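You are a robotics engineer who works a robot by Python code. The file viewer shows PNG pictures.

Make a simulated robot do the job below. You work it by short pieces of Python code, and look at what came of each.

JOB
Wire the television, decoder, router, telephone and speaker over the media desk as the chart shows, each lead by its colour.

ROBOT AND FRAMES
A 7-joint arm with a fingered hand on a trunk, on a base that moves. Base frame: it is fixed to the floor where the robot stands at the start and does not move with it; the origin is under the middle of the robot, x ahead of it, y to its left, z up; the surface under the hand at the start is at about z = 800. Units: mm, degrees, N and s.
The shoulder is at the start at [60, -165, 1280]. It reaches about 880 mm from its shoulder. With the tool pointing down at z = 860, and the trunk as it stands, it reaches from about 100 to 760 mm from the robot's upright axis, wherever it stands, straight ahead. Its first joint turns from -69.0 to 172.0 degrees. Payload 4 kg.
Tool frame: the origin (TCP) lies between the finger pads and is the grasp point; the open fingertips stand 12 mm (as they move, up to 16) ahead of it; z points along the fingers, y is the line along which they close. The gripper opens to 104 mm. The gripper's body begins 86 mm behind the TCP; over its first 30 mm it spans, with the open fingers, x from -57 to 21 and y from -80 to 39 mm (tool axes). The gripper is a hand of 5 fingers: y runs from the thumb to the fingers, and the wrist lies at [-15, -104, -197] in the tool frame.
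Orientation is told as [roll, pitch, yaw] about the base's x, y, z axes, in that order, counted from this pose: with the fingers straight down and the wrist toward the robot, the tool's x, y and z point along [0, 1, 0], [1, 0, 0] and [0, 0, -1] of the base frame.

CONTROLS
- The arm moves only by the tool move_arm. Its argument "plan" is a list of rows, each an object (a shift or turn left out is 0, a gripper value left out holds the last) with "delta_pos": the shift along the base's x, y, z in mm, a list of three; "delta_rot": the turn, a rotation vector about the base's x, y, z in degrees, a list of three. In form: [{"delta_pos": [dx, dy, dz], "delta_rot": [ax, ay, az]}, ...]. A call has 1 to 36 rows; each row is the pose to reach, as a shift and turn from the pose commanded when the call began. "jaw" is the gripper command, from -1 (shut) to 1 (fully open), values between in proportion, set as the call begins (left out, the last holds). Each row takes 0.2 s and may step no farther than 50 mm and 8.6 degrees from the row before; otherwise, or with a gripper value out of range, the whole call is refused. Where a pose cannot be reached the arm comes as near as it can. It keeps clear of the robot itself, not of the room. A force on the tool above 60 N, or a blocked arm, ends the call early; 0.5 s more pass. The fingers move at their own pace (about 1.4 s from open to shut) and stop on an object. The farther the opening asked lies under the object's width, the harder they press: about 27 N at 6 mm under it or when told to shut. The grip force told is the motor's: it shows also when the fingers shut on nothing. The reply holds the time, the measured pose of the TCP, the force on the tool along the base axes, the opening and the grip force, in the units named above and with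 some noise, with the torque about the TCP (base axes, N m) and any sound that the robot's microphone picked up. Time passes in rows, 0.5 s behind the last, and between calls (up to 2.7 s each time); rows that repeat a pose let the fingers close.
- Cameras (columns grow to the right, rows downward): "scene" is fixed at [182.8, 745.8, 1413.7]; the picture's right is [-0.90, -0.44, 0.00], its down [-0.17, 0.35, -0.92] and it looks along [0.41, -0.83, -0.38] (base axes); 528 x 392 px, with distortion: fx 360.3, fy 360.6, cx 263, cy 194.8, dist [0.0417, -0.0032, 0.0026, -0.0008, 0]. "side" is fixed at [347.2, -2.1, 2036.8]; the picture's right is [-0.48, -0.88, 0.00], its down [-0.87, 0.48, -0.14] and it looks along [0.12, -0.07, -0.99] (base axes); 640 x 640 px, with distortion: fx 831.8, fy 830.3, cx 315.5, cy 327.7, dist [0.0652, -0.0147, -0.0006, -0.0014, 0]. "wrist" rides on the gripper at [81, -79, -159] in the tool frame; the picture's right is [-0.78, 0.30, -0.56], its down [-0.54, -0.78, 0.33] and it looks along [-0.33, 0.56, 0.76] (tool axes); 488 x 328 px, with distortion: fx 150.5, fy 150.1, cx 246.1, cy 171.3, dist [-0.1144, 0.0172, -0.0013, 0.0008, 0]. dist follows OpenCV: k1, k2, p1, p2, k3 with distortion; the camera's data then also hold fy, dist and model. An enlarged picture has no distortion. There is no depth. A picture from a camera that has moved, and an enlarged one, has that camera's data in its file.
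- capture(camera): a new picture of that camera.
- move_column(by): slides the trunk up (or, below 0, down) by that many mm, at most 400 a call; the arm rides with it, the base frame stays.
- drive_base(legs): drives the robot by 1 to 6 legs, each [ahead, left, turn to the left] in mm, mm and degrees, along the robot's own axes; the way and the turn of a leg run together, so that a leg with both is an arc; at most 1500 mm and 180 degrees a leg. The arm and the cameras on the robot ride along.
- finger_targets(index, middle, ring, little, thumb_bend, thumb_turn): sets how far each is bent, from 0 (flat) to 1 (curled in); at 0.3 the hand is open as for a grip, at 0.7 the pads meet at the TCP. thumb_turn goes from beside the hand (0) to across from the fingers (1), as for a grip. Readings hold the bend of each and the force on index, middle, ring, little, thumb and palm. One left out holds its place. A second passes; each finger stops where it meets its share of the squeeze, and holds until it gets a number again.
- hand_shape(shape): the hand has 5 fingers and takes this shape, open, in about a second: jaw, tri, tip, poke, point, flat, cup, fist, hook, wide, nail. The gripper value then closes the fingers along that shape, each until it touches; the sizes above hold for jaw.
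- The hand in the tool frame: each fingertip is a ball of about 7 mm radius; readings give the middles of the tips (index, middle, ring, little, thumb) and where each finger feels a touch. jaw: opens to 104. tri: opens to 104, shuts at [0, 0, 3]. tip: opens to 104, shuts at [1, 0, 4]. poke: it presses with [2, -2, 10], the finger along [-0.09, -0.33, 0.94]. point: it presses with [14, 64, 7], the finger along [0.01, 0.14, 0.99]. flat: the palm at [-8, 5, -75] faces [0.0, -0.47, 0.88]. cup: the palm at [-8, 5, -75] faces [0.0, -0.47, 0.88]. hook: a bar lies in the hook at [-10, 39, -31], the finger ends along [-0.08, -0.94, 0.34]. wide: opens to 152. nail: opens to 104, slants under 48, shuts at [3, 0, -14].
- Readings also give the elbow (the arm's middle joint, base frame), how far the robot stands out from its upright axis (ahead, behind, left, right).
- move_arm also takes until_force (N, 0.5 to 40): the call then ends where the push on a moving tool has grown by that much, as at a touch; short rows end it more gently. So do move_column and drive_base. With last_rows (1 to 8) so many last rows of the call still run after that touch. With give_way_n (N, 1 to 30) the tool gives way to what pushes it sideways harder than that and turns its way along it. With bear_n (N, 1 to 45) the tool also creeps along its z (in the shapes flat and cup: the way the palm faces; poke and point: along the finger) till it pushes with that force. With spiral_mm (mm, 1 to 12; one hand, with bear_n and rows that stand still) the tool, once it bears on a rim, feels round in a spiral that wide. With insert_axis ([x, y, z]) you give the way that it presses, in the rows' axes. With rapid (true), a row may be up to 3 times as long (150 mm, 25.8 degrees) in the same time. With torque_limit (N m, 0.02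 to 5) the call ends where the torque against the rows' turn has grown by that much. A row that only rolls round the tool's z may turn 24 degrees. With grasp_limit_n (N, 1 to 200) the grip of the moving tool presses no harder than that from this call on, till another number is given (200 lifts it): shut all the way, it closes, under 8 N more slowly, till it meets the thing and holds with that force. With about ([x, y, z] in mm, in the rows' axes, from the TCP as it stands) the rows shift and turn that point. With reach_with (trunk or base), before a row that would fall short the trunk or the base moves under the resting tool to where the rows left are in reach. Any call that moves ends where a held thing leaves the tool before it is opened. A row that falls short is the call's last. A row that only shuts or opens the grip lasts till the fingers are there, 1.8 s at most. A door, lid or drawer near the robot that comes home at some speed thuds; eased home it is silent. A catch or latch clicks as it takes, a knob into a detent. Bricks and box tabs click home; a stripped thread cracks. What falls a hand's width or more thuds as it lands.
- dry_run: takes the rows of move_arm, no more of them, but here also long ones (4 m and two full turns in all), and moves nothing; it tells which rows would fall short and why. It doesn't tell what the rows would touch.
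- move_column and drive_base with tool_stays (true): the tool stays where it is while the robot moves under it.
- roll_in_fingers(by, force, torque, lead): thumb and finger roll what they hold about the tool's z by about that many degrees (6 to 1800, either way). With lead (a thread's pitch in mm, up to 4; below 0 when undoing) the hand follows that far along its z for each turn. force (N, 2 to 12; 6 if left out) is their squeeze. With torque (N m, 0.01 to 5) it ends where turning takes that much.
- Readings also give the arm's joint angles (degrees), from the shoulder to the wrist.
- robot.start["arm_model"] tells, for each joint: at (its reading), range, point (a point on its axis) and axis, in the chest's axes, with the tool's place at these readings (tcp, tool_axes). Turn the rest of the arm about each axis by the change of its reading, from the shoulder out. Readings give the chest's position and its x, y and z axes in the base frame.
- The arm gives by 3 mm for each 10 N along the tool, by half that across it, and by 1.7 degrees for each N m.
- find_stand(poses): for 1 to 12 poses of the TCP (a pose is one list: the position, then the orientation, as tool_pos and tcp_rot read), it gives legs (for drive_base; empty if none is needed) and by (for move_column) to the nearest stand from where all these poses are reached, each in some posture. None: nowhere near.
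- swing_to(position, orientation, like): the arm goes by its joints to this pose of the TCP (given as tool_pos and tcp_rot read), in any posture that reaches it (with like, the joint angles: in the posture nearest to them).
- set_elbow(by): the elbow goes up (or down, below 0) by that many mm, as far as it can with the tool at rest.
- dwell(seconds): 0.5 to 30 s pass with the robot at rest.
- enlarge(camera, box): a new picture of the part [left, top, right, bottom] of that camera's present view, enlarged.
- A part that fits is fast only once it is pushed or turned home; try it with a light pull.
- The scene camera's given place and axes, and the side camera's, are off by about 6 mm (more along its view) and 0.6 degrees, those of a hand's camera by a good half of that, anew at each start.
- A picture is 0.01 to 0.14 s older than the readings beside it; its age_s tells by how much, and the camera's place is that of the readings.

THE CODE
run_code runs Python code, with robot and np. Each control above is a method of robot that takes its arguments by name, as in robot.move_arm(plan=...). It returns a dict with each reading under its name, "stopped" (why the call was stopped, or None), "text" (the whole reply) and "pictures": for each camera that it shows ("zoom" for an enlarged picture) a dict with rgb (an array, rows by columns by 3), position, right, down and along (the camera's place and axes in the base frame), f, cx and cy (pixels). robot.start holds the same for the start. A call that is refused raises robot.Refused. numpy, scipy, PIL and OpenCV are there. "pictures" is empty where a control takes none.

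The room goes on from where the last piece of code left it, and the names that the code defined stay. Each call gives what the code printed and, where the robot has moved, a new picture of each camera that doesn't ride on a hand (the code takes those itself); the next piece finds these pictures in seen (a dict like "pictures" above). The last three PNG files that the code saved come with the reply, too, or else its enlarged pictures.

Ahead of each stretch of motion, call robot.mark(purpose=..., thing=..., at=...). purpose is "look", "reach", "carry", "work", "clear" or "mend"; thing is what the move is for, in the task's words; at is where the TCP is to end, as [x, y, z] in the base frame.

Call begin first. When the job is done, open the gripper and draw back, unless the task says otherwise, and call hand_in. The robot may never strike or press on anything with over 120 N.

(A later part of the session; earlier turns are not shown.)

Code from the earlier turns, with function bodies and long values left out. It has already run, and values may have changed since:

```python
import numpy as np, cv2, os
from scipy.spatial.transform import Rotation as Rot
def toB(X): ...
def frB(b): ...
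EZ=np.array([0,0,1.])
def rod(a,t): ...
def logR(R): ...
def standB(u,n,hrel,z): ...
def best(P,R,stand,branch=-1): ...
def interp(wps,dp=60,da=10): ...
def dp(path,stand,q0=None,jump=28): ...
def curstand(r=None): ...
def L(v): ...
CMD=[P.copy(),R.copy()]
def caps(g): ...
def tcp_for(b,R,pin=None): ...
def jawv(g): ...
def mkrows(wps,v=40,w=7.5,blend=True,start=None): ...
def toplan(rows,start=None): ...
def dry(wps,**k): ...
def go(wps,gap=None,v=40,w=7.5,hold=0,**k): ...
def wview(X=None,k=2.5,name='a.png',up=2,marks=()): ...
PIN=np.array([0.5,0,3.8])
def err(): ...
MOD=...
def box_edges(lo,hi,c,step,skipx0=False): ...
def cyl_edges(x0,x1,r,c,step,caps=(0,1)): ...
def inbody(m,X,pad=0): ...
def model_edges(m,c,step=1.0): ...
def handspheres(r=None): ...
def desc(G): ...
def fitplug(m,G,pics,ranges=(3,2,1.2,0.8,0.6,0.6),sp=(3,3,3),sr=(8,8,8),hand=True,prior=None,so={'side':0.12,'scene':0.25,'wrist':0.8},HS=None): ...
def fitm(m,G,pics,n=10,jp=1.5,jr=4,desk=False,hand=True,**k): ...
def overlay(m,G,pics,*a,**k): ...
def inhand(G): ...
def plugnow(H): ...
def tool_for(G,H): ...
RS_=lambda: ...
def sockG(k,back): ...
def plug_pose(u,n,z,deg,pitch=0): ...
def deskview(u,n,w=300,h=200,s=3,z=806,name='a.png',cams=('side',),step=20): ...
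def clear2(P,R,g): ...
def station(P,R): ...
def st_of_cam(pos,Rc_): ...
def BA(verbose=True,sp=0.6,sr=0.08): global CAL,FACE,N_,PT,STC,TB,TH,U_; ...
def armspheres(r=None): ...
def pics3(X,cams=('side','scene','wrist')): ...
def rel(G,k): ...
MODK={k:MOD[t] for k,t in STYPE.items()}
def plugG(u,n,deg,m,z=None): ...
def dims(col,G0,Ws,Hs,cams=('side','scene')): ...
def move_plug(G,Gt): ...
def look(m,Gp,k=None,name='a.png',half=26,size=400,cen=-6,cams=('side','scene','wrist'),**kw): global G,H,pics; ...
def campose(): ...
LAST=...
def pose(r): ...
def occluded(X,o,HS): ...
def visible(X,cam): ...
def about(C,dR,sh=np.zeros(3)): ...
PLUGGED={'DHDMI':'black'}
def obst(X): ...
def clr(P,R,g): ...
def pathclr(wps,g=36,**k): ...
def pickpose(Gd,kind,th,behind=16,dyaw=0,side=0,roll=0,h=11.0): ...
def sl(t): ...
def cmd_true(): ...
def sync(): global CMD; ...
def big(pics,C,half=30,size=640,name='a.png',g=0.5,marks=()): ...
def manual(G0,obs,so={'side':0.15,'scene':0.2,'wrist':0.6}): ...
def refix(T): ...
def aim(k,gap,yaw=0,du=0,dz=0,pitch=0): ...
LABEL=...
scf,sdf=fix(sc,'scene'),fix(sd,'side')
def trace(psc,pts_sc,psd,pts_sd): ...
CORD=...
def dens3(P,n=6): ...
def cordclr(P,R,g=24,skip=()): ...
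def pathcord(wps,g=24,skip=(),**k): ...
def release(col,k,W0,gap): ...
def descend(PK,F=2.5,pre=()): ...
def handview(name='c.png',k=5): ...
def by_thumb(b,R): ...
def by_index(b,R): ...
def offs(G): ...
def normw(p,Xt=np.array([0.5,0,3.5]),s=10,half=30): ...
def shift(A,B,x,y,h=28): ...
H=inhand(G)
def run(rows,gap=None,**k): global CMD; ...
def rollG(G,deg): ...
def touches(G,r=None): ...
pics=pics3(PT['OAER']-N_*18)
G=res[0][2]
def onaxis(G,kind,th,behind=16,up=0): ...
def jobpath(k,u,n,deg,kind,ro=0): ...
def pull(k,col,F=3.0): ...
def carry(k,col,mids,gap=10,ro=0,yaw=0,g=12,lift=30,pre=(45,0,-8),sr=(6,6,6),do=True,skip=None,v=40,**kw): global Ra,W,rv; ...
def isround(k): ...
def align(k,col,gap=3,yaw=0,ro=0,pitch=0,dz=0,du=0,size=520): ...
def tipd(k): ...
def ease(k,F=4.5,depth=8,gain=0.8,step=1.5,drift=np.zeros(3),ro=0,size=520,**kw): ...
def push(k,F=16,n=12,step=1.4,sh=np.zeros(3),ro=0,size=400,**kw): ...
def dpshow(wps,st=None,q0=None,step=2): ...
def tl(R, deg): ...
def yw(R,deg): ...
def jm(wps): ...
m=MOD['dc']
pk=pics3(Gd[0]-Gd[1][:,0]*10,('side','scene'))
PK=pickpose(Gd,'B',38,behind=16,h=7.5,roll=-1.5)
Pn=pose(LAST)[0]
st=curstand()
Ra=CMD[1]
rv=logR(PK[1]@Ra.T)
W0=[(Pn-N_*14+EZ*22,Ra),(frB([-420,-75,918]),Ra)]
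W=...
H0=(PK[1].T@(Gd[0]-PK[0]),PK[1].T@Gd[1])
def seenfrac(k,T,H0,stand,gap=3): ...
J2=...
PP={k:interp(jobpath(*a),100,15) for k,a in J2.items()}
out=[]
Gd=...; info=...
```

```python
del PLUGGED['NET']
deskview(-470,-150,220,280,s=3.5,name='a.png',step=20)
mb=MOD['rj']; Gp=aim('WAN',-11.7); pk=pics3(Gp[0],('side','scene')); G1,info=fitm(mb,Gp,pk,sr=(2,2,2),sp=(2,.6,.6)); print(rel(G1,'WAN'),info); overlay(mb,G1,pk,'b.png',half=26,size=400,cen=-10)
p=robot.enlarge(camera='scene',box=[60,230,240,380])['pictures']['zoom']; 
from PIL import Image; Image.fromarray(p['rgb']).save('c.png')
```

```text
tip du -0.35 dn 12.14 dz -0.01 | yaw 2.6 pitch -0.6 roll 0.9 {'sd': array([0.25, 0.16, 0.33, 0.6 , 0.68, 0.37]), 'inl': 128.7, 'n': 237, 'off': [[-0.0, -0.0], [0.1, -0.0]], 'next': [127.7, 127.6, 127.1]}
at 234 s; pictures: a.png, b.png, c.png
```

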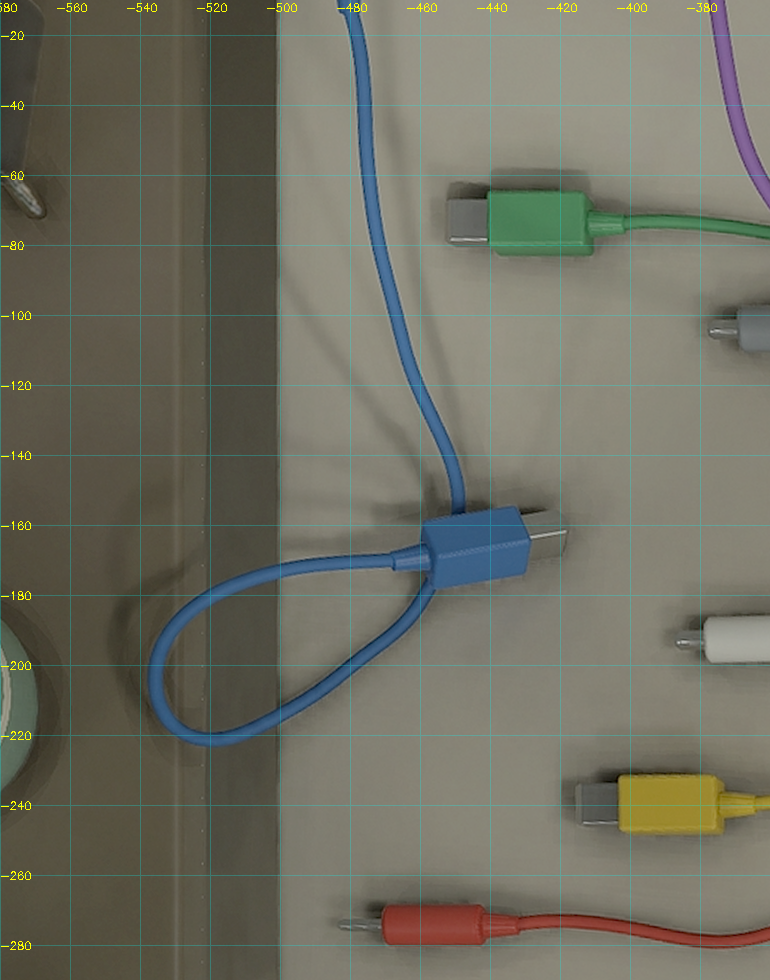

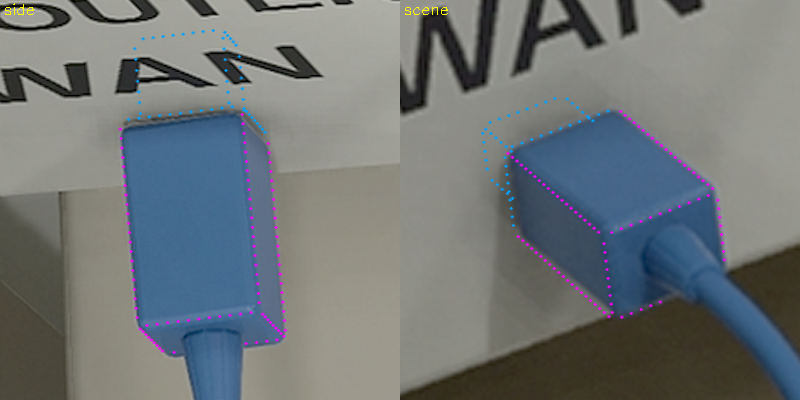

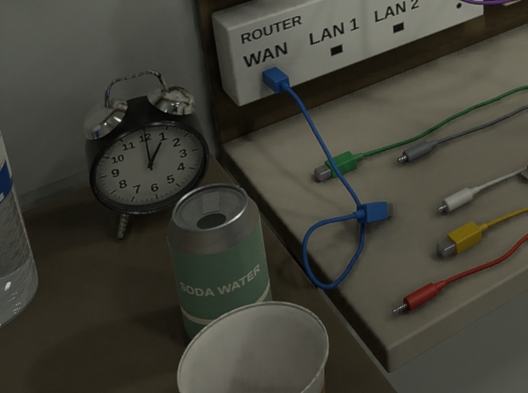

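```python
CORD['blue']=np.array([[-459,-40,889],[-462,-90,850],[-450,-150,803],[-475,-200,802],[-520,-220,800],[-535,-200,800],[-500,-170,805],[-460,-169,808.]])
PK=pickpose(Gd,'B',38,behind=16,h=7.5,roll=-1.5)
r=descend(PK,F=3); print(offs(Gd))
Pn,Rn=pose(LAST); print(((Pn+Rn@PIN-Gd[0])@Gd[1]).round(1))
```

```text
(off by [2.4  0.29 0.67] 0.2 deg)
t 236.2 stop: None | B [ 115.8 -108.2  814.4] F(u,n,z) [-0.1  0.1  0.6] gap 18.8 grip 0.1 q [-37, 37, 25, 65, -42, -23, 50] elb [   2. -520. 1139.]
   > joints allow a turn about the tool's z of: [110.0, -50.0]
   (resynced, off by 5.8 mm 0.2 deg)
t 238.3 stop: stopped in row 8: the force on the tool changed by as much as was asked; the commanded pose now lies on the row's line, as far along as the tool got | B [ 114.1 -108.2  809.5] F(u,n,z) [1.  0.5 2.3] gap 20.3 grip 0.1 q [-36, 37, 25, 64, -44, -22, 51] elb [  -2. -520. 1135.]
   > touch: [-, -, -, -, [2.2, -22.0, 12.2]]
   > joints allow a turn about the tool's z of: [100.0, -50.0]
   > stopped in row 8: the force on the tool changed by as much as was asked; the commanded pose now lies on the row's line, as far along as the tool got
[0.0, 0.0, 0.0, 0.1, 1.8, 0.0] [[110.6, -90.8, 806.8], [123.6, -124.1, 808.2]]
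tips [[-15.0, 18.0, 0.3], [-14.9, -17.8, 1.6]] | pinch line above axis 0.93
[-15.3   0.4   0.2]
at 238 s; pictures: scene, side
```

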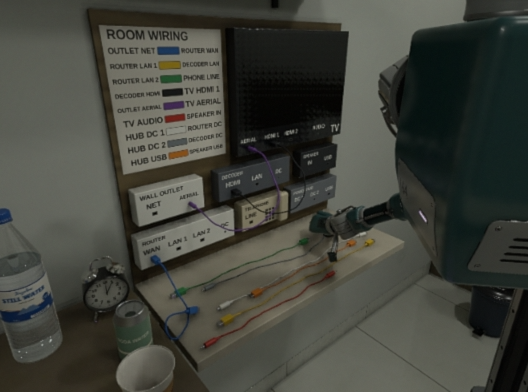

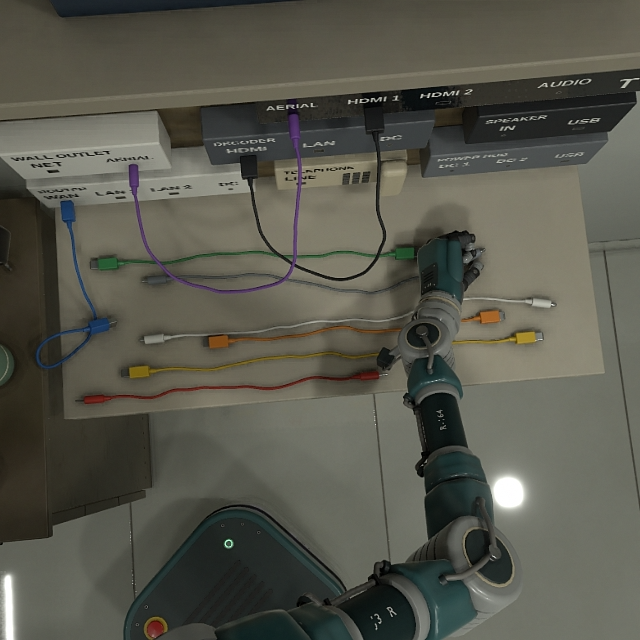

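```python
r=run([(CMD[0]+EZ*0.4,CMD[1])]*4,gap=0,grasp_limit_n=10); print(r['finger forces'])
look(m,Gd,None,'b.png',sr=(0.1,4,4),sp=(2,2,1),size=300); print(offs(G),touches(G))
RO=-55
if min(r['finger forces'][0],r['finger forces'][4])>1.5:
    carry('DC2','grey',[((148,-105,868),0.5)],gap=8,ro=RO,lift=22,pre=(32,0,-3),sr=(0.1,6,6),skip=('grey','blue'))
```

```text
(off by [ 1.76 -0.97  2.2 ] 0.1 deg)
t 239.8 stop: None | B [ 115.2 -109.5  812.1] F(u,n,z) [-0.4  0.8  2. ] gap 7.0 grip 6.0 q [-36, 37, 26, 64, -44, -22, 51] elb [  -4. -524. 1136.]
   > mean force: [0.61, -0.19, 1.93]
   > touch: [[1.7, 5.5, 6.0], -, -, -, [0.1, -8.8, 5.4]]
   > joints allow a turn about the tool's z of: [100.0, -50.0]
[5.9, 0.0, 0.0, 0.0, 5.4, 0.0]
centre [ 118.6 -109.1  806.2] front [ 131.6 -103.9  806.2] dir -68.3 pitch -0.1 roll 0.0 {'sd': array([0.26, 0.2 , 0.46, 0.1 , 0.75, 0.49]), 'inl': 63.6, 'n': 174, 'off': [[0.0, 0.0], [0.0, 0.0], [-0.0, -0.3]], 'next': [63.5, 63.5, 63.4]}
tips [[-14.9, 11.4, 3.4], [-14.9, -11.5, 3.4]] | pinch line above axis 3.42 [[-13.6, 6.5, 1.0], [-13.2, -7.8, 2.3]]
turn 86 [75.9, 76.7, 78.4, 80.5, 82.1, 84.0, 84.0, 77.6, 69.9, 62.3, 54.7, 44.5, 32.1, 20.8]
{'black': [87, 90, 95, 101, 107, 113, 116, 117, 119, 121, 124, 127, 125, 122], 'purple': [170, 176, 184, 191, 199, 206, 212, 214, 216, 218, 221, 222, 222, 220]}
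margin 23.9 [ -19.   83.  -63.   49. -105.  -21.  112.]
14 rows: every row is in reach
   (off by [-0.05  1.49  1.15] 0.4 deg)
t 243.1 stop: None | B [161.1 -32.9 893.6] F(u,n,z) [-0.4  0.2 -0.3] gap 10.2 grip 4.6 q [-50, 61, 22, 53, -64, 15, 20] elb [  41. -432. 1245.]
   > touch: [[1.3, 5.1, 4.3], -, -, -, [-0.1, -6.4, 3.1]]
   > joints allow a turn about the tool's z of: [90.0, -20.0]
[4.4, 0.1, 0.0, 0.0, 4.3, 0.0]
tip du 0.45 dn -6.23 dz 1.08 | yaw -3.3 pitch -3.1 roll -55.1 {'sd': array([0.33, 0.56, 0.61, 0.1 , 1.12, 1.07]), 'inl': 65.7, 'n': 153, 'off': [[0.0, -0.0], [0.0, 0.0], [0.1, -0.0]], 'next': [65.0, 64.5, 64.3]}
tips [[-15.3, 11.8, 2.0], [-16.3, -11.9, 2.9]] | pinch line above axis 2.45 [[-15.1, 6.6, 1.0], [-15.5, -5.0, 2.5]]
at 243 s; pictures: scene, side, b.png, a.png
```

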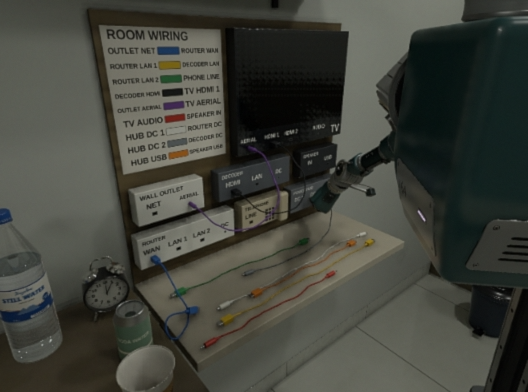

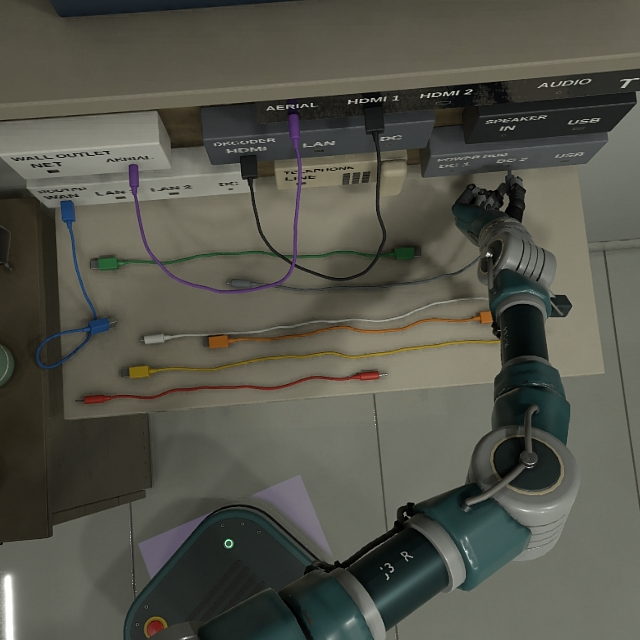

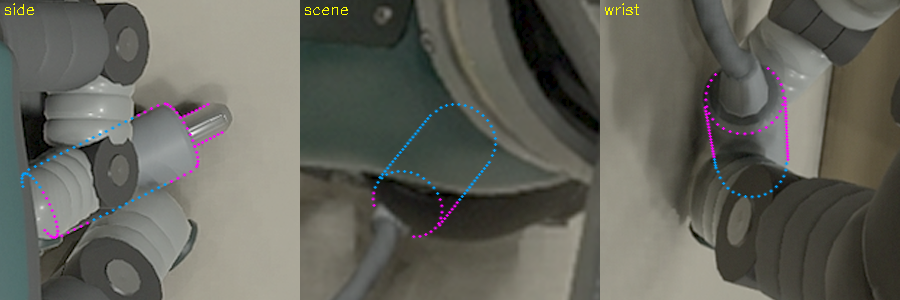

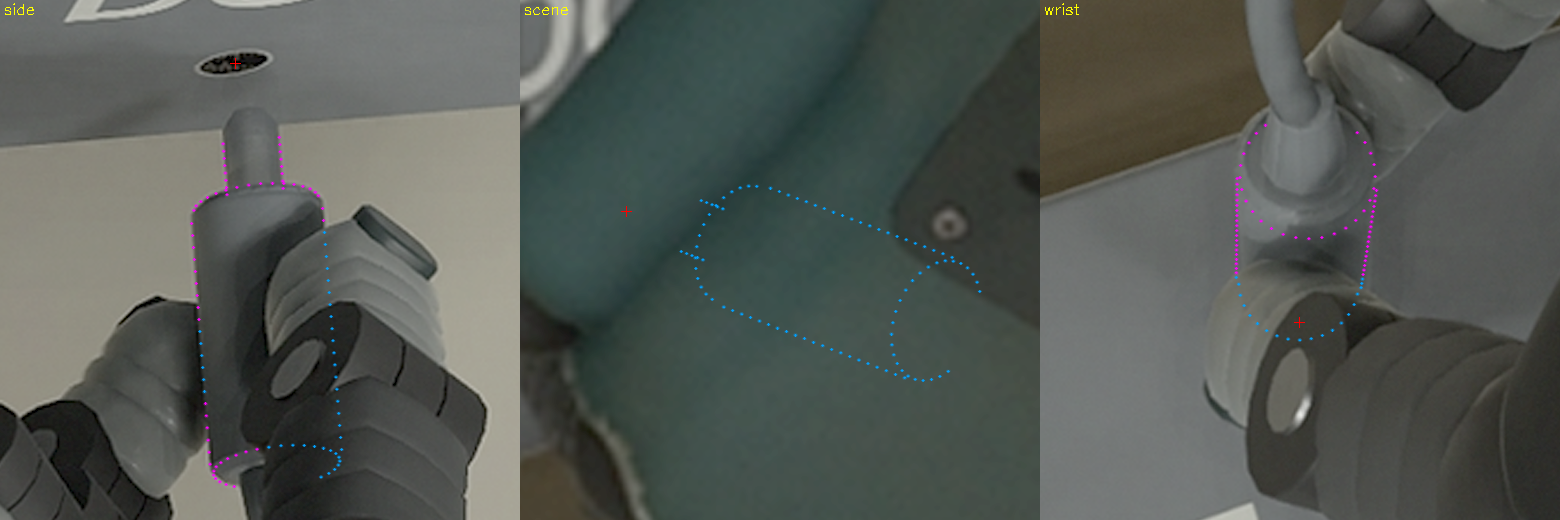

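```python
def refit(k,G0=None,pk=None,size=520,dy=(-6,0,6),dpit=(-6,0,6),dz=(-2,0,2),name='a.png',sp=(2,2,2)):
    global G,H
    G0=G0 or G; pk=pk or pics; mm=MODK[k]; res=[]; C=G0[0]-G0[1][:,0]*4
    for a in dy:
      for b in dpit:
        for c in dz:
            dR=rod(EZ,np.radians(a))@rod(U_,np.radians(b)); v=C-np.array(sdf['position']); v/=v[2]
            Gp=(C+dR@(G0[0]-C)+v*c,dR@G0[1])
            G1,info=fitm(mm,Gp,pk,n=2,sr=(0.1 if isround(k) else 4,8,8),sp=sp,so={'side':0.15,'scene':0.2,'wrist':0.5}); res.append((info['inl'],info['n'],G1))
    res.sort(key=lambda t:-t[0])
    for a,b,G1 in res[:4]: print(rel(G1,k),a,b)
    G=res[0][2]; H=inhand(G); overlay(mm,G,pk,name,half=26,size=size,cen=-6,marks=[PT[k]]); print(offs(G),touches(G))
pics=[p for p in pics if p['cam']!='scene']
refit('DC2',size=700)
```

```text
tip du 0.35 dn -6.34 dz 1.48 | yaw -3.2 pitch -2.9 roll -55.1 66.7 154
tip du 0.36 dn -6.35 dz 1.46 | yaw -3.2 pitch -3.0 roll -54.8 66.5 154
tip du 0.29 dn -6.36 dz 1.76 | yaw -3.1 pitch -2.4 roll -54.8 66.2 153
tip du 0.32 dn -6.35 dz 1.60 | yaw -3.2 pitch -2.8 roll -55.4 66.1 154
tips [[-15.2, 12.1, 1.8], [-16.2, -11.6, 2.6]] | pinch line above axis 2.21 [[-14.9, 6.8, 0.7], [-15.4, -4.7, 2.2]]
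at 243 s; pictures: a.png
```

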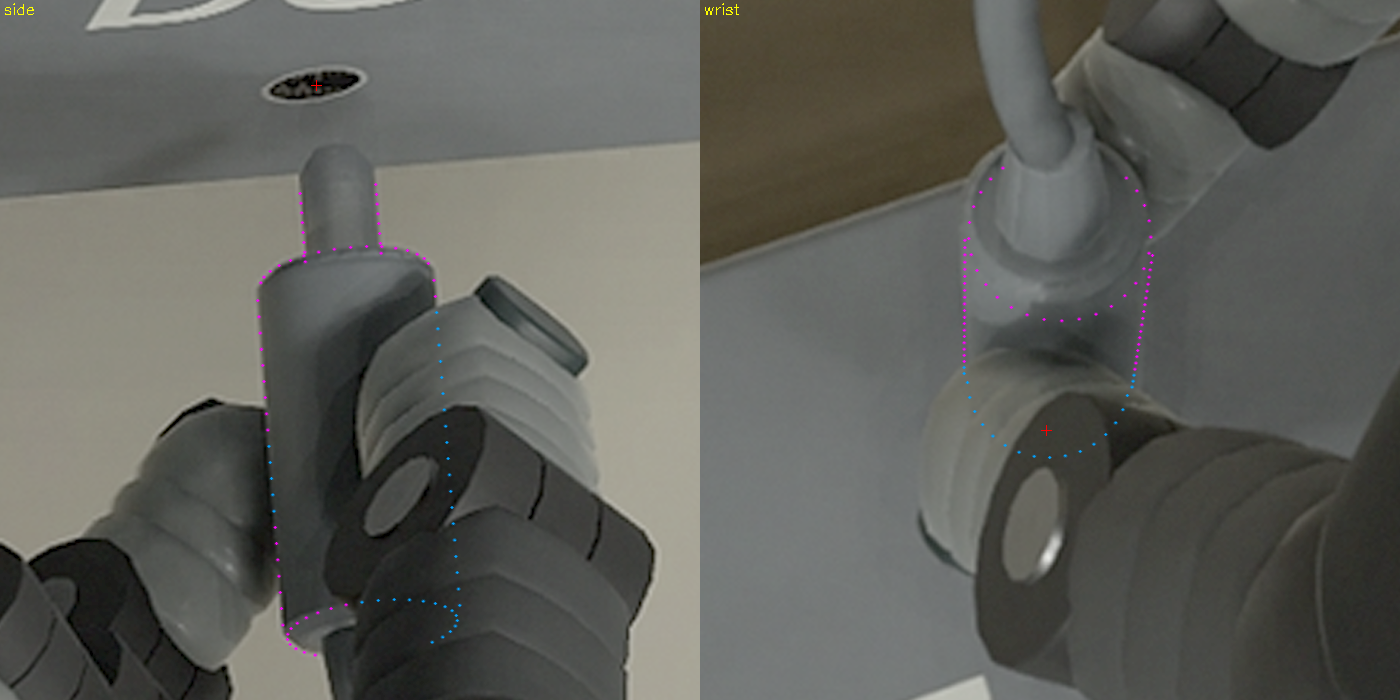

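```python
v=G[0]-np.array(sdf['position']); v/=v[2]; G=(G[0]-v*0.7,G[1]); H=inhand(G)
align('DC2','grey',2.0,ro=RO)
```

```text
(off by [0.81 1.31 0.39] 0.2 deg)
t 244.1 stop: None | B [162.9 -29.3 890.7] F(u,n,z) [ 0.9  0.3 -0.4] gap 10.2 grip 4.4 q [-44, 56, 28, 50, -64, 19, 6] elb [  35. -450. 1219.]
   > touch: [[1.3, 5.4, 3.7], -, -, -, [-0.1, -7.1, 2.7]]
   > joints allow a turn about the tool's z of: [60.0, -20.0]
tip du 1.45 dn -3.08 dz -0.03 | yaw -1.1 pitch -0.6 roll -55.0 {'sd': array([0.29, 0.51, 0.56, 0.1 , 1.01, 0.97]), 'inl': 70.8, 'n': 155, 'off': [[0.0, 0.0], [0.0, 0.0], [0.3, -0.0]], 'next': [70.6, 70.3, 70.1]}
tips [[-14.6, 12.5, 1.9], [-15.6, -11.3, 2.7]] | pinch line above axis 2.28 [[-14.8, 7.5, 1.1], [-15.1, -5.1, 2.5]]
at 244 s; pictures: scene, side, a.png
```

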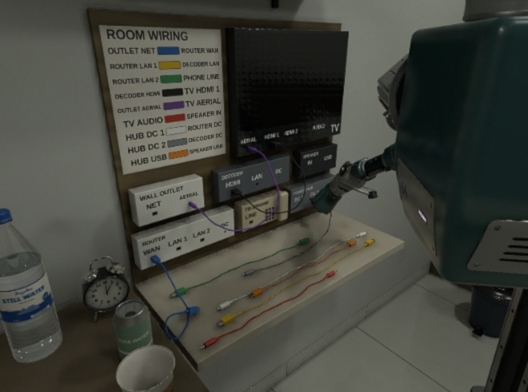

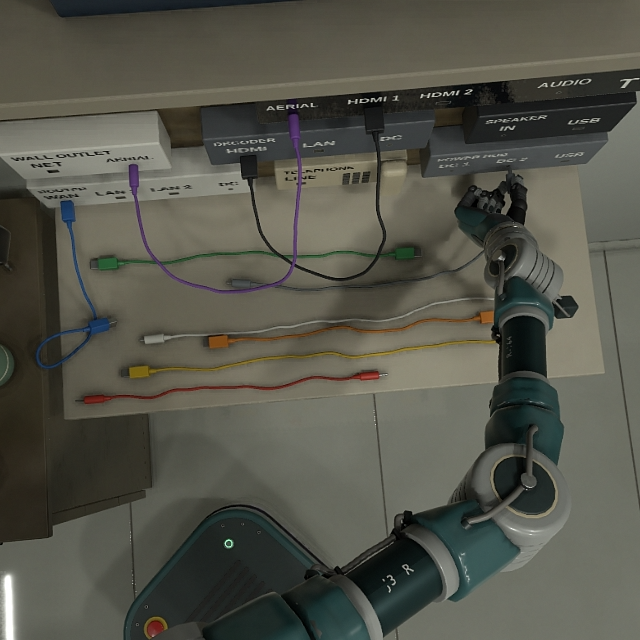

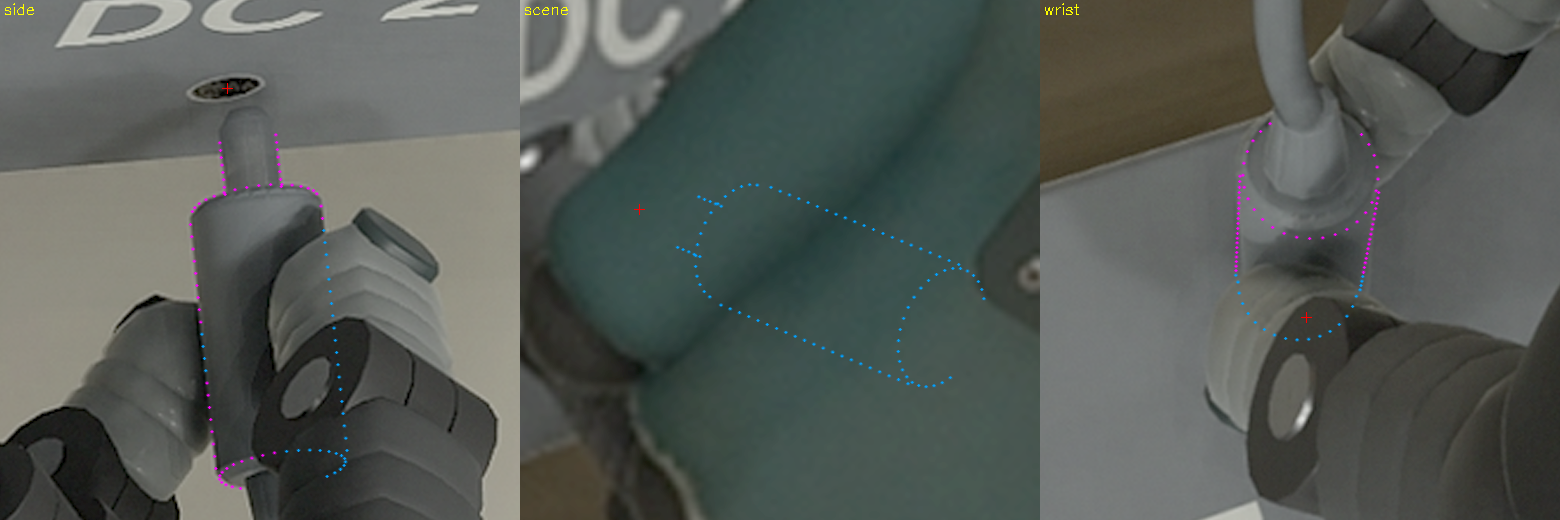

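```python
G=(G[0]-v*0.6,G[1])
ease('DC2',F=4.5,depth=7,gain=1.0,drift=-G[1][:,2]*1.2,grasp_limit_n=13)
```

```text
(resynced, off by 3.8 mm 0.2 deg)
t 246.2 stop: stopped in row 7: the force on the tool changed by as much as was asked; the commanded pose now lies on the row's line, as far along as the tool got | B [162.  -23.8 889.6] F(u,n,z) [ 0.8 -2.6  0. ] gap 8.3 grip 12.9 q [-41, 56, 26, 47, -64, 20, 5] elb [  29. -441. 1212.]
   > touch: [[1.9, 7.0, 4.8], -, -, -, [0.7, -7.2, 3.2]]
   > joints allow a turn about the tool's z of: [50.0, -20.0]
   > stopped in row 7: the force on the tool changed by as much as was asked; the commanded pose now lies on the row's line, as far along as the tool got
[11.5, 0.0, 0.0, 0.1, 12.3, 0.0]
tip du -0.05 dn 2.44 dz -0.48 | yaw 2.0 pitch 6.1 roll -54.7 {'sd': array([0.26, 0.62, 0.66, 0.1 , 1.21, 1.27]), 'inl': 54.5, 'n': 143, 'off': [[0.0, -0.0], [0.0, 0.0], [0.1, -0.1]], 'next': [54.4, 54.3, 54.0]}
tips [[-15.1, 11.1, 3.7], [-15.3, -11.0, 4.2]] | pinch line above axis 3.93 [[-14.7, 7.8, 1.8], [-14.6, -6.5, 3.3]]
at 246 s; pictures: scene, side, a.png
```

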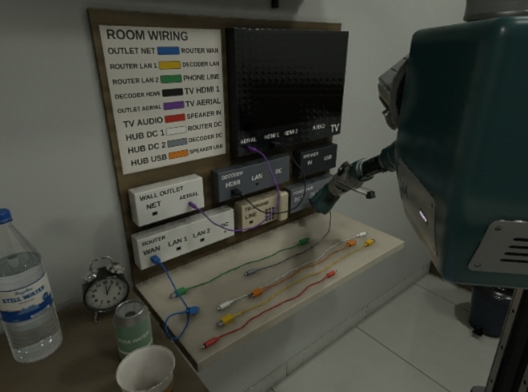

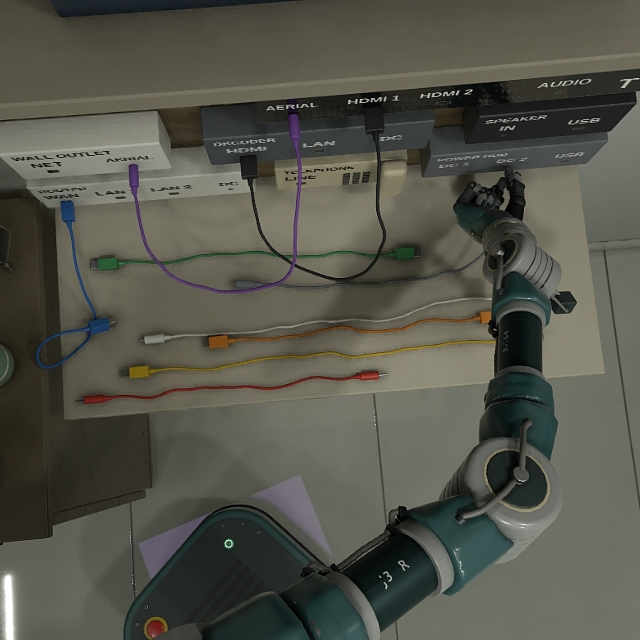

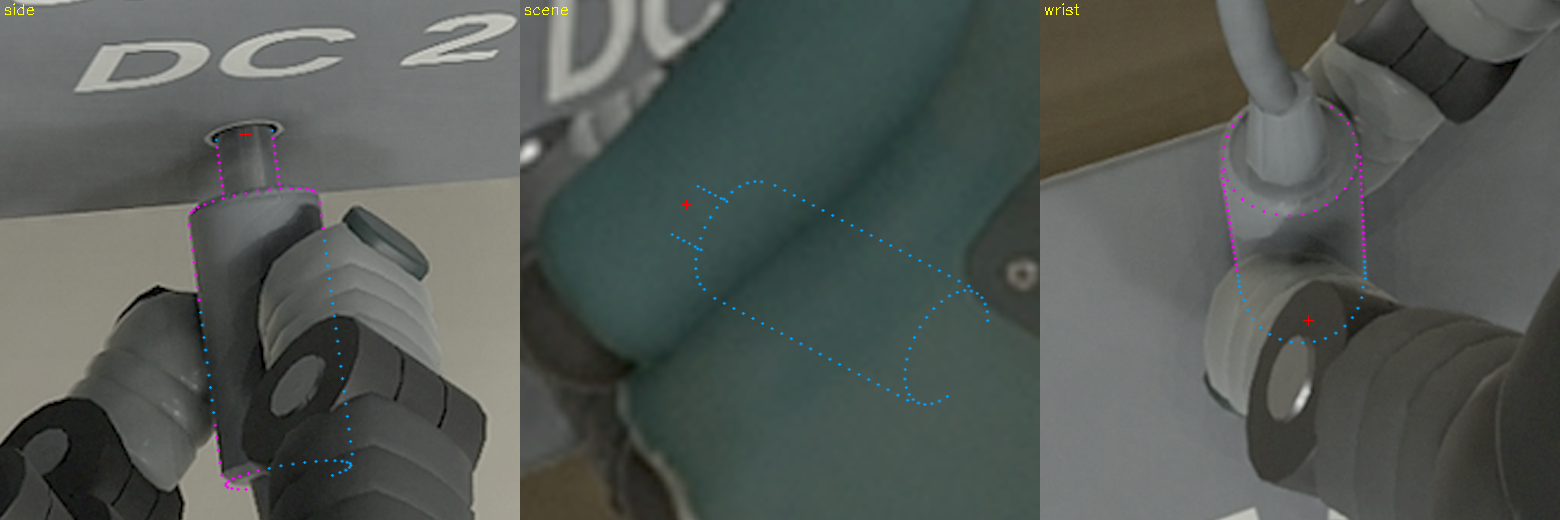

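```python
P,R=CMD; sh=EZ*1.8-U_*0.3
r=run([(P+sh*0.8+N_*2.5,R),(P+sh+N_*7,R),(P+sh+N_*11,R),(P+sh+N_*13.5,R)],until_force=18,grasp_limit_n=16); print(r['finger forces'])
look(m,rollG(aim('DC2',-8),RO),'DC2','a.png',sr=(0.1,4,4),sp=(3,0.8,0.8),cams=('side','wrist')); print(offs(G),touches(G))
```

```text
(off by [ 2.81 -9.28 -3.27] 0.4 deg)
t 247.3 stop: None | B [163.5 -19.3 889.1] F(u,n,z) [ -2.8 -19.    2.7] gap 8.5 grip 16.3 q [-38, 57, 25, 44, -64, 22, 4] elb [  22. -433. 1209.]
   > touch: [[2.7, 5.7, 3.9], -, -, -, [1.5, -6.7, 2.8]]
   > joints allow a turn about the tool's z of: [40.0, -140.0]
[17.5, 0.1, 0.0, 0.1, 20.7, 0.0]
tip du -0.73 dn 8.61 dz 0.27 | yaw 5.0 pitch 3.0 roll -55.0 {'sd': array([0.32, 0.51, 0.55, 0.1 , 1.48, 1.46]), 'inl': 37.6, 'n': 125, 'off': [[-0.0, 0.0], [-0.3, 0.1]], 'next': [37.5, 37.5, 37.3]}
tips [[-17.3, 12.3, -0.2], [-17.7, -9.1, 2.2]] | pinch line above axis 1.17 [[-17.2, 8.1, -0.3], [-17.6, -4.3, 0.9]]
at 247 s; pictures: scene, side, a.png
```

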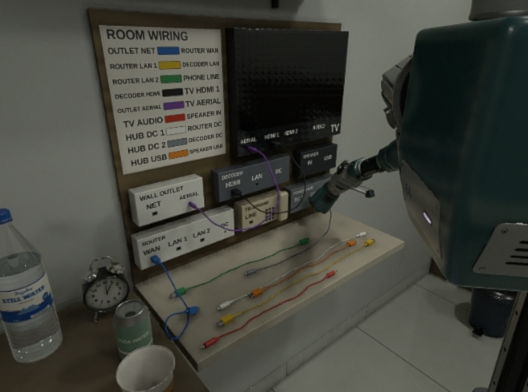

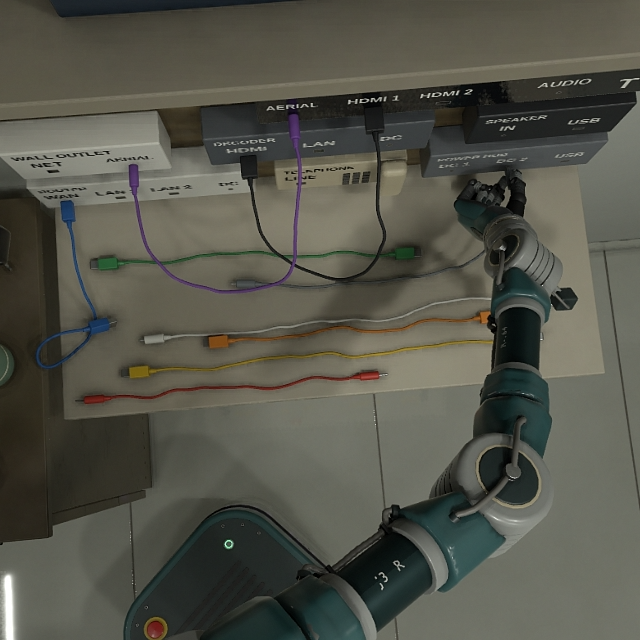

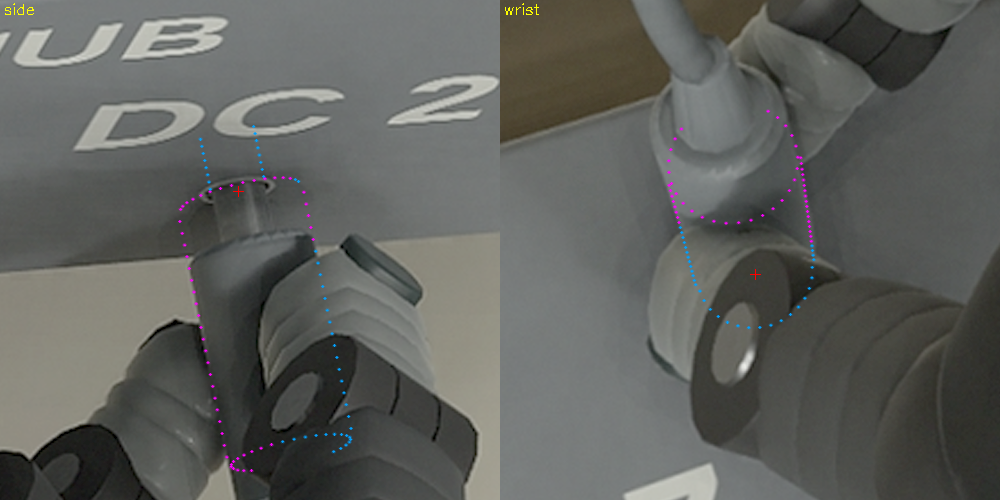

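```python
refit('DC2',G0=rollG(aim('DC2',-3,yaw=5,pitch=10),RO),dy=(-3,2),dpit=(-5,0,5),dz=(-1,0,1),sp=(1.5,0.8,0.8),size=700); print(LAST['text'])
```

```text
tip du -0.47 dn 2.79 dz 0.25 | yaw 6.5 pitch 6.3 roll -54.0 63.7 132
tip du -0.60 dn 2.72 dz 0.92 | yaw 6.8 pitch 8.1 roll -54.2 63.6 132
tip du -0.39 dn 2.81 dz 0.11 | yaw 6.3 pitch 6.0 roll -54.5 63.5 133
tip du -0.69 dn 2.63 dz 1.35 | yaw 6.9 pitch 9.0 roll -54.4 63.5 133
tips [[-11.9, 11.7, 0.4], [-11.5, -9.6, 3.1]] | pinch line above axis 1.84 [[-11.7, 7.5, 0.3], [-11.6, -4.9, 1.7]]
time: 247.3
tool_pos: [546.2, -419.6, 889.1]
tcp_rot: [-57.2, 53.2, 65.1]
contact_force: [-16.3, 10.2, 2.7]
ft_torque: [-0.05, -0.02, -0.06]
finger_gap: 8.5
finger_force: 16.3
shape: tip
bend: [0.68, 1.0, 1.0, 1.0, 0.66, 1.0]
finger forces: [17.5, 0.1, 0.0, 0.1, 20.7, 0.0]
fingertips: [[2.8, 9.9, 3.8], [-8.5, -3.6, -58.7], [-25.0, -3.8, -65.7], [-36.6, -6.3, -70.2], [0.4, -11.4, 1.9]]
touch: [[2.7, 5.7, 3.9], -, -, -, [1.5, -6.7, 2.8]]
joint angles: [-37.5, 56.8, 24.9, 43.6, -63.6, 22.4, 3.5]
elbow: [225.1, -123.0, 1209.0]
joints allow a turn about the tool's z of: [40.0, -140.0]
trunk travel left (down, up): [-856.0, 54.0]
robot x, y, heading: [97.6, 319.0, 20.2]
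stands out: [240.0, 241.0, 240.0, 864.0]
chest position: [99.5, 313.4, 1361.3]
chest axes: [[0.9381, 0.3463, 0.0027], [-0.3463, 0.9381, 0.0016], [-0.002, -0.0024, 1.0]]
at 247 s; pictures: a.png
```

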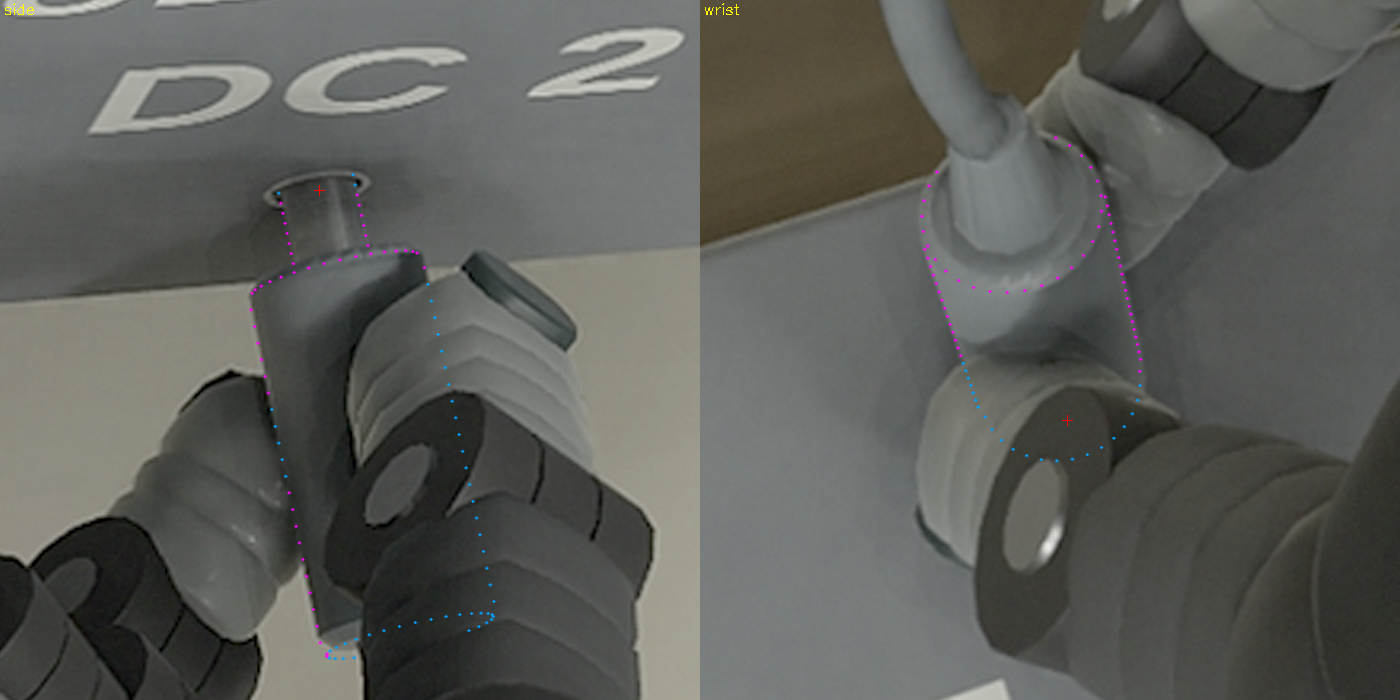

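```python
P,R=CMD; Gs=rollG(aim('DC2',-3),RO); w=np.cross(G[1][:,0],N_); dR=Rot.from_rotvec(w*0.5).as_matrix()
T=about(P+R@PIN,dR,-N_*6.5-U_*1.0+EZ*0.9)
r=run([(P-N_*4,R),T]); print(r['finger forces'])
look(m,rollG(aim('DC2',-3,yaw=2,pitch=2),RO),'DC2','a.png',sr=(0.1,6,6),sp=(1.5,0.8,0.8),cams=('side','wrist')); print(offs(G),touches(G))
```

```text
(off by [ 1.4  -1.61 -1.92] 0.2 deg)
t 248.3 stop: None | B [160.9 -18.  891.5] F(u,n,z) [ -0.8 -10.9   2. ] gap 8.4 grip 15.7 q [-43, 62, 19, 47, -65, 19, 18] elb [  27. -418. 1233.]
   > touch: [[3.9, 5.5, 4.3], -, -, -, [2.6, -7.3, 2.6]]
   > joints allow a turn about the tool's z of: [70.0, -150.0]
[15.7, 0.0, 0.1, 0.0, 17.6, 0.1]
tip du -0.37 dn 4.31 dz 0.54 | yaw 0.6 pitch 2.5 roll -54.9 {'sd': array([0.28, 0.47, 0.49, 0.1 , 1.  , 1.23]), 'inl': 56.4, 'n': 118, 'off': [[0.0, -0.0], [0.4, -0.1]], 'next': [53.4, 53.1, 53.0]}
tips [[-11.9, 10.3, 0.6], [-11.7, -9.9, 3.8]] | pinch line above axis 2.18 [[-12.5, 7.1, 0.0], [-12.6, -5.8, 1.7]]
at 248 s; pictures: scene, side, a.png
```

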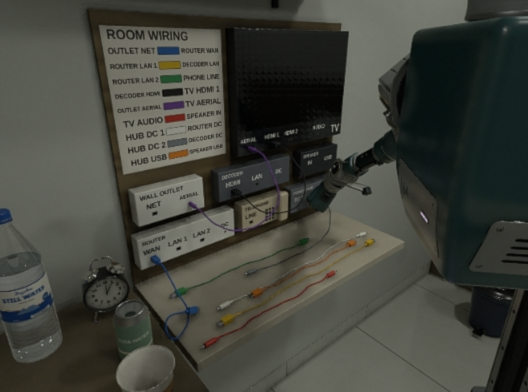

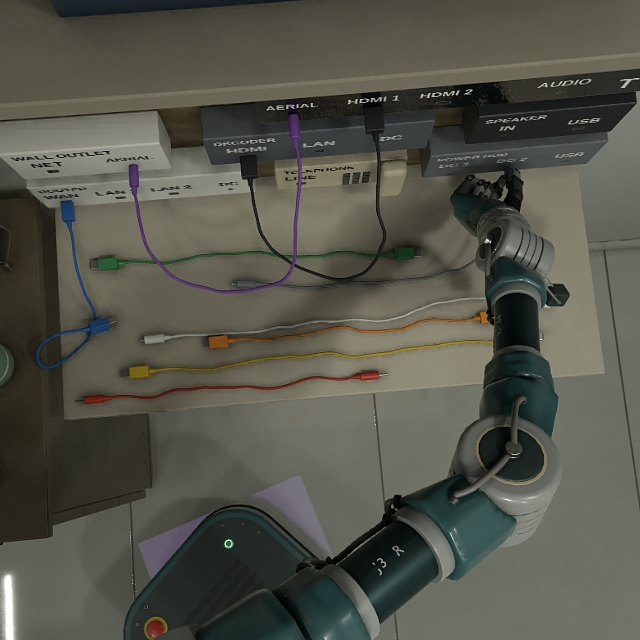

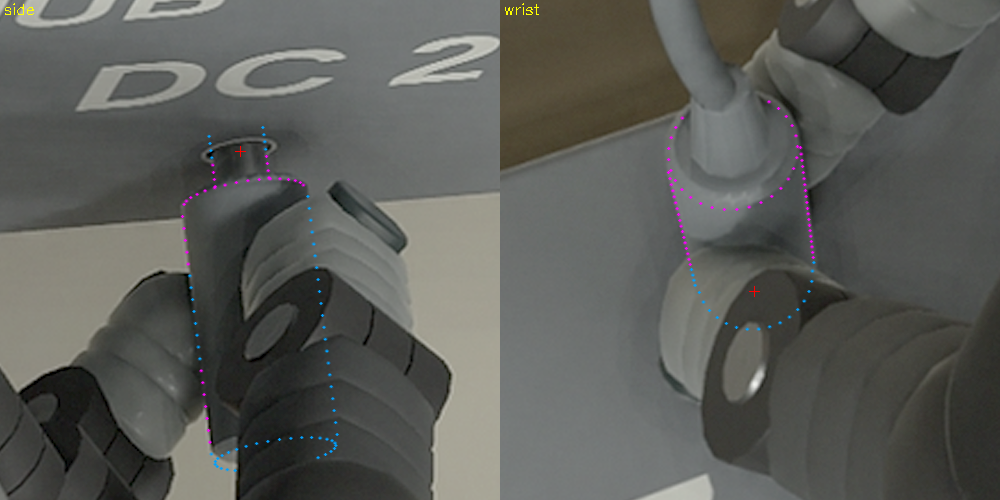

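```python
P,R=CMD; sh=EZ*1.3-U_*0.4
r=run([(P+sh*0.7+N_*1.0,R)]+[(P+sh*(1+0.1*i)+N_*(1+2.0*i),R) for i in range(1,5)],until_force=12,grasp_limit_n=18); print(r['finger forces'])
look(m,rollG(aim('DC2',-9),RO) if 'snap' in r['text'] else plugnow(H),'DC2','a.png',sr=(0.1,4,4),sp=(1.5,0.8,0.8),cams=('side','wrist')); print(offs(G),touches(G))
```

```text
(off by [ 1.68 -8.   -3.34] 0.5 deg)
t 249.7 stop: None | B [160.7 -15.4 891.9] F(u,n,z) [ -2.3 -14.2  -0.6] gap 8.2 grip 17.8 q [-40, 62, 18, 45, -65, 20, 18] elb [  27. -416. 1230.]
   > touch: [[1.6, 4.6, 4.0], -, -, -, [2.9, -6.8, 3.6]]
   > joints allow a turn about the tool's z of: [60.0, -140.0]
   > heard: snap
[18.8, 0.0, 0.0, 0.1, 18.3, 0.0]
tip du -0.27 dn 8.53 dz 0.06 | yaw -0.4 pitch -0.7 roll -55.0 {'sd': array([0.3 , 0.47, 0.45, 0.1 , 0.85, 1.08]), 'inl': 57.4, 'n': 106, 'off': [[0.0, 0.0], [0.2, -0.0]], 'next': [57.3, 57.2, 57.2]}
tips [[-12.5, 10.2, 2.5], [-13.7, -9.7, 3.5]] | pinch line above axis 3.02 [[-12.7, 6.4, 1.8], [-13.9, -5.0, 0.6]]
at 250 s; pictures: scene, side, a.png
```

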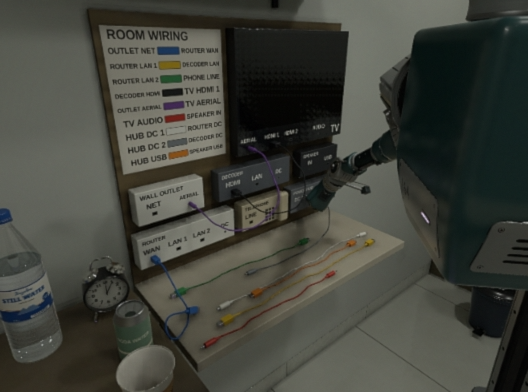

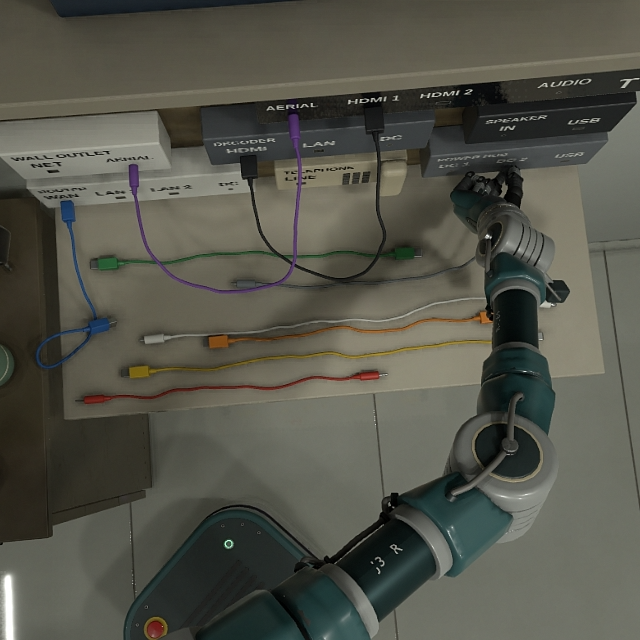

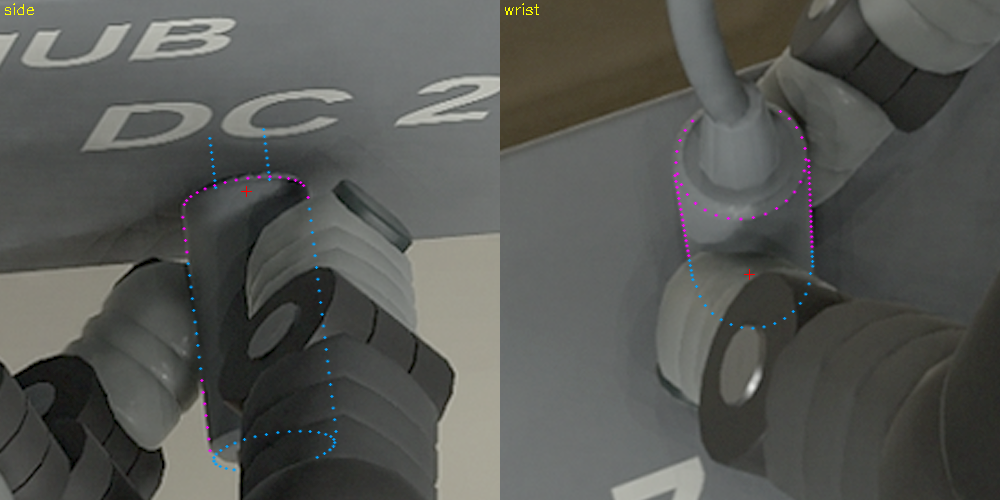

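```python
def pull(k,col,F=3.0,**kw):
    P,R=CMD; Pm=pose(LAST)[0]; e=max((P-Pm)@N_,0); Fp=max(-np.array(LAST['contact_force'])@N_,0)
    lat=(Pm-P)-N_*((Pm-P)@N_); lat=lat*(0.7 if np.linalg.norm(lat)>1.5 else 0)
    robot.mark(purpose='work',thing='%s plug in %s, light pull'%(col,LABEL[k]),at=L(P-N_*(e+3)))
    s=list(np.linspace(0,e+2,max(2,int((e+2)/3.5)+2))[1:])+[e+2+1.2*i for i in range(1,4)]
    return run([(P-N_*d+lat*min(1,d/(e+1)),R) for d in s],until_force=float(min(Fp+F,40)),**kw)
r=pull('DC2','grey',grasp_limit_n=12); PLUGGED['DC2']='grey'
look(m,rollG(aim('DC2',-9),RO),'DC2','a.png',sr=(0.1,2,2),sp=(1.5,0.8,0.8),cams=('side','wrist'))
deskview(-200,-130,300,160,s=4,name='b.png',step=20)
Gd=plugG(-225,-118,90,m); pk=pics3(Gd[0]-Gd[1][:,0]*10,('side','scene')); Gd,info=fitm(m,Gd,pk,desk=True,jp=5,jr=8,n=30); print(desc(Gd),info); overlay(m,Gd,pk,'c.png',half=30,size=300,cen=-10)
```

```text
(off by [-0.91  3.12 -0.7 ] 0.4 deg)
t 251.4 stop: None | B [159.2 -17.8 892.2] F(u,n,z) [ 1.3  4.1 -0.6] gap 8.7 grip 11.0 q [-44, 62, 20, 49, -64, 18, 18] elb [  30. -420. 1236.]
   > touch: [[1.2, 5.5, 4.5], -, -, -, [0.4, -7.3, 4.2]]
   > joints allow a turn about the tool's z of: [70.0, -150.0]
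tip du -0.73 dn 8.10 dz 0.54 | yaw -1.3 pitch -1.6 roll -55.0 {'sd': array([0.3 , 0.47, 0.43, 0.1 , 0.76, 1.16]), 'inl': 53.3, 'n': 125, 'off': [[0.1, 0.0], [0.9, -0.1]], 'next': [48.8, 46.0, 45.8]}
centre [-222.6 -120.2  806.5] front [-236.5 -118.8  806.4] dir 84.2 pitch -0.0 roll -0.0 {'sd': array([0.17, 0.17, 0.24, 0.7 , 0.53, 0.48]), 'inl': 78.8, 'n': 244, 'off': [[0.0, 0.0], [-0.0, -0.0]], 'next': [78.8, 78.8, 78.3]}
at 251 s; pictures: scene, side, a.png, b.png, c.png
```

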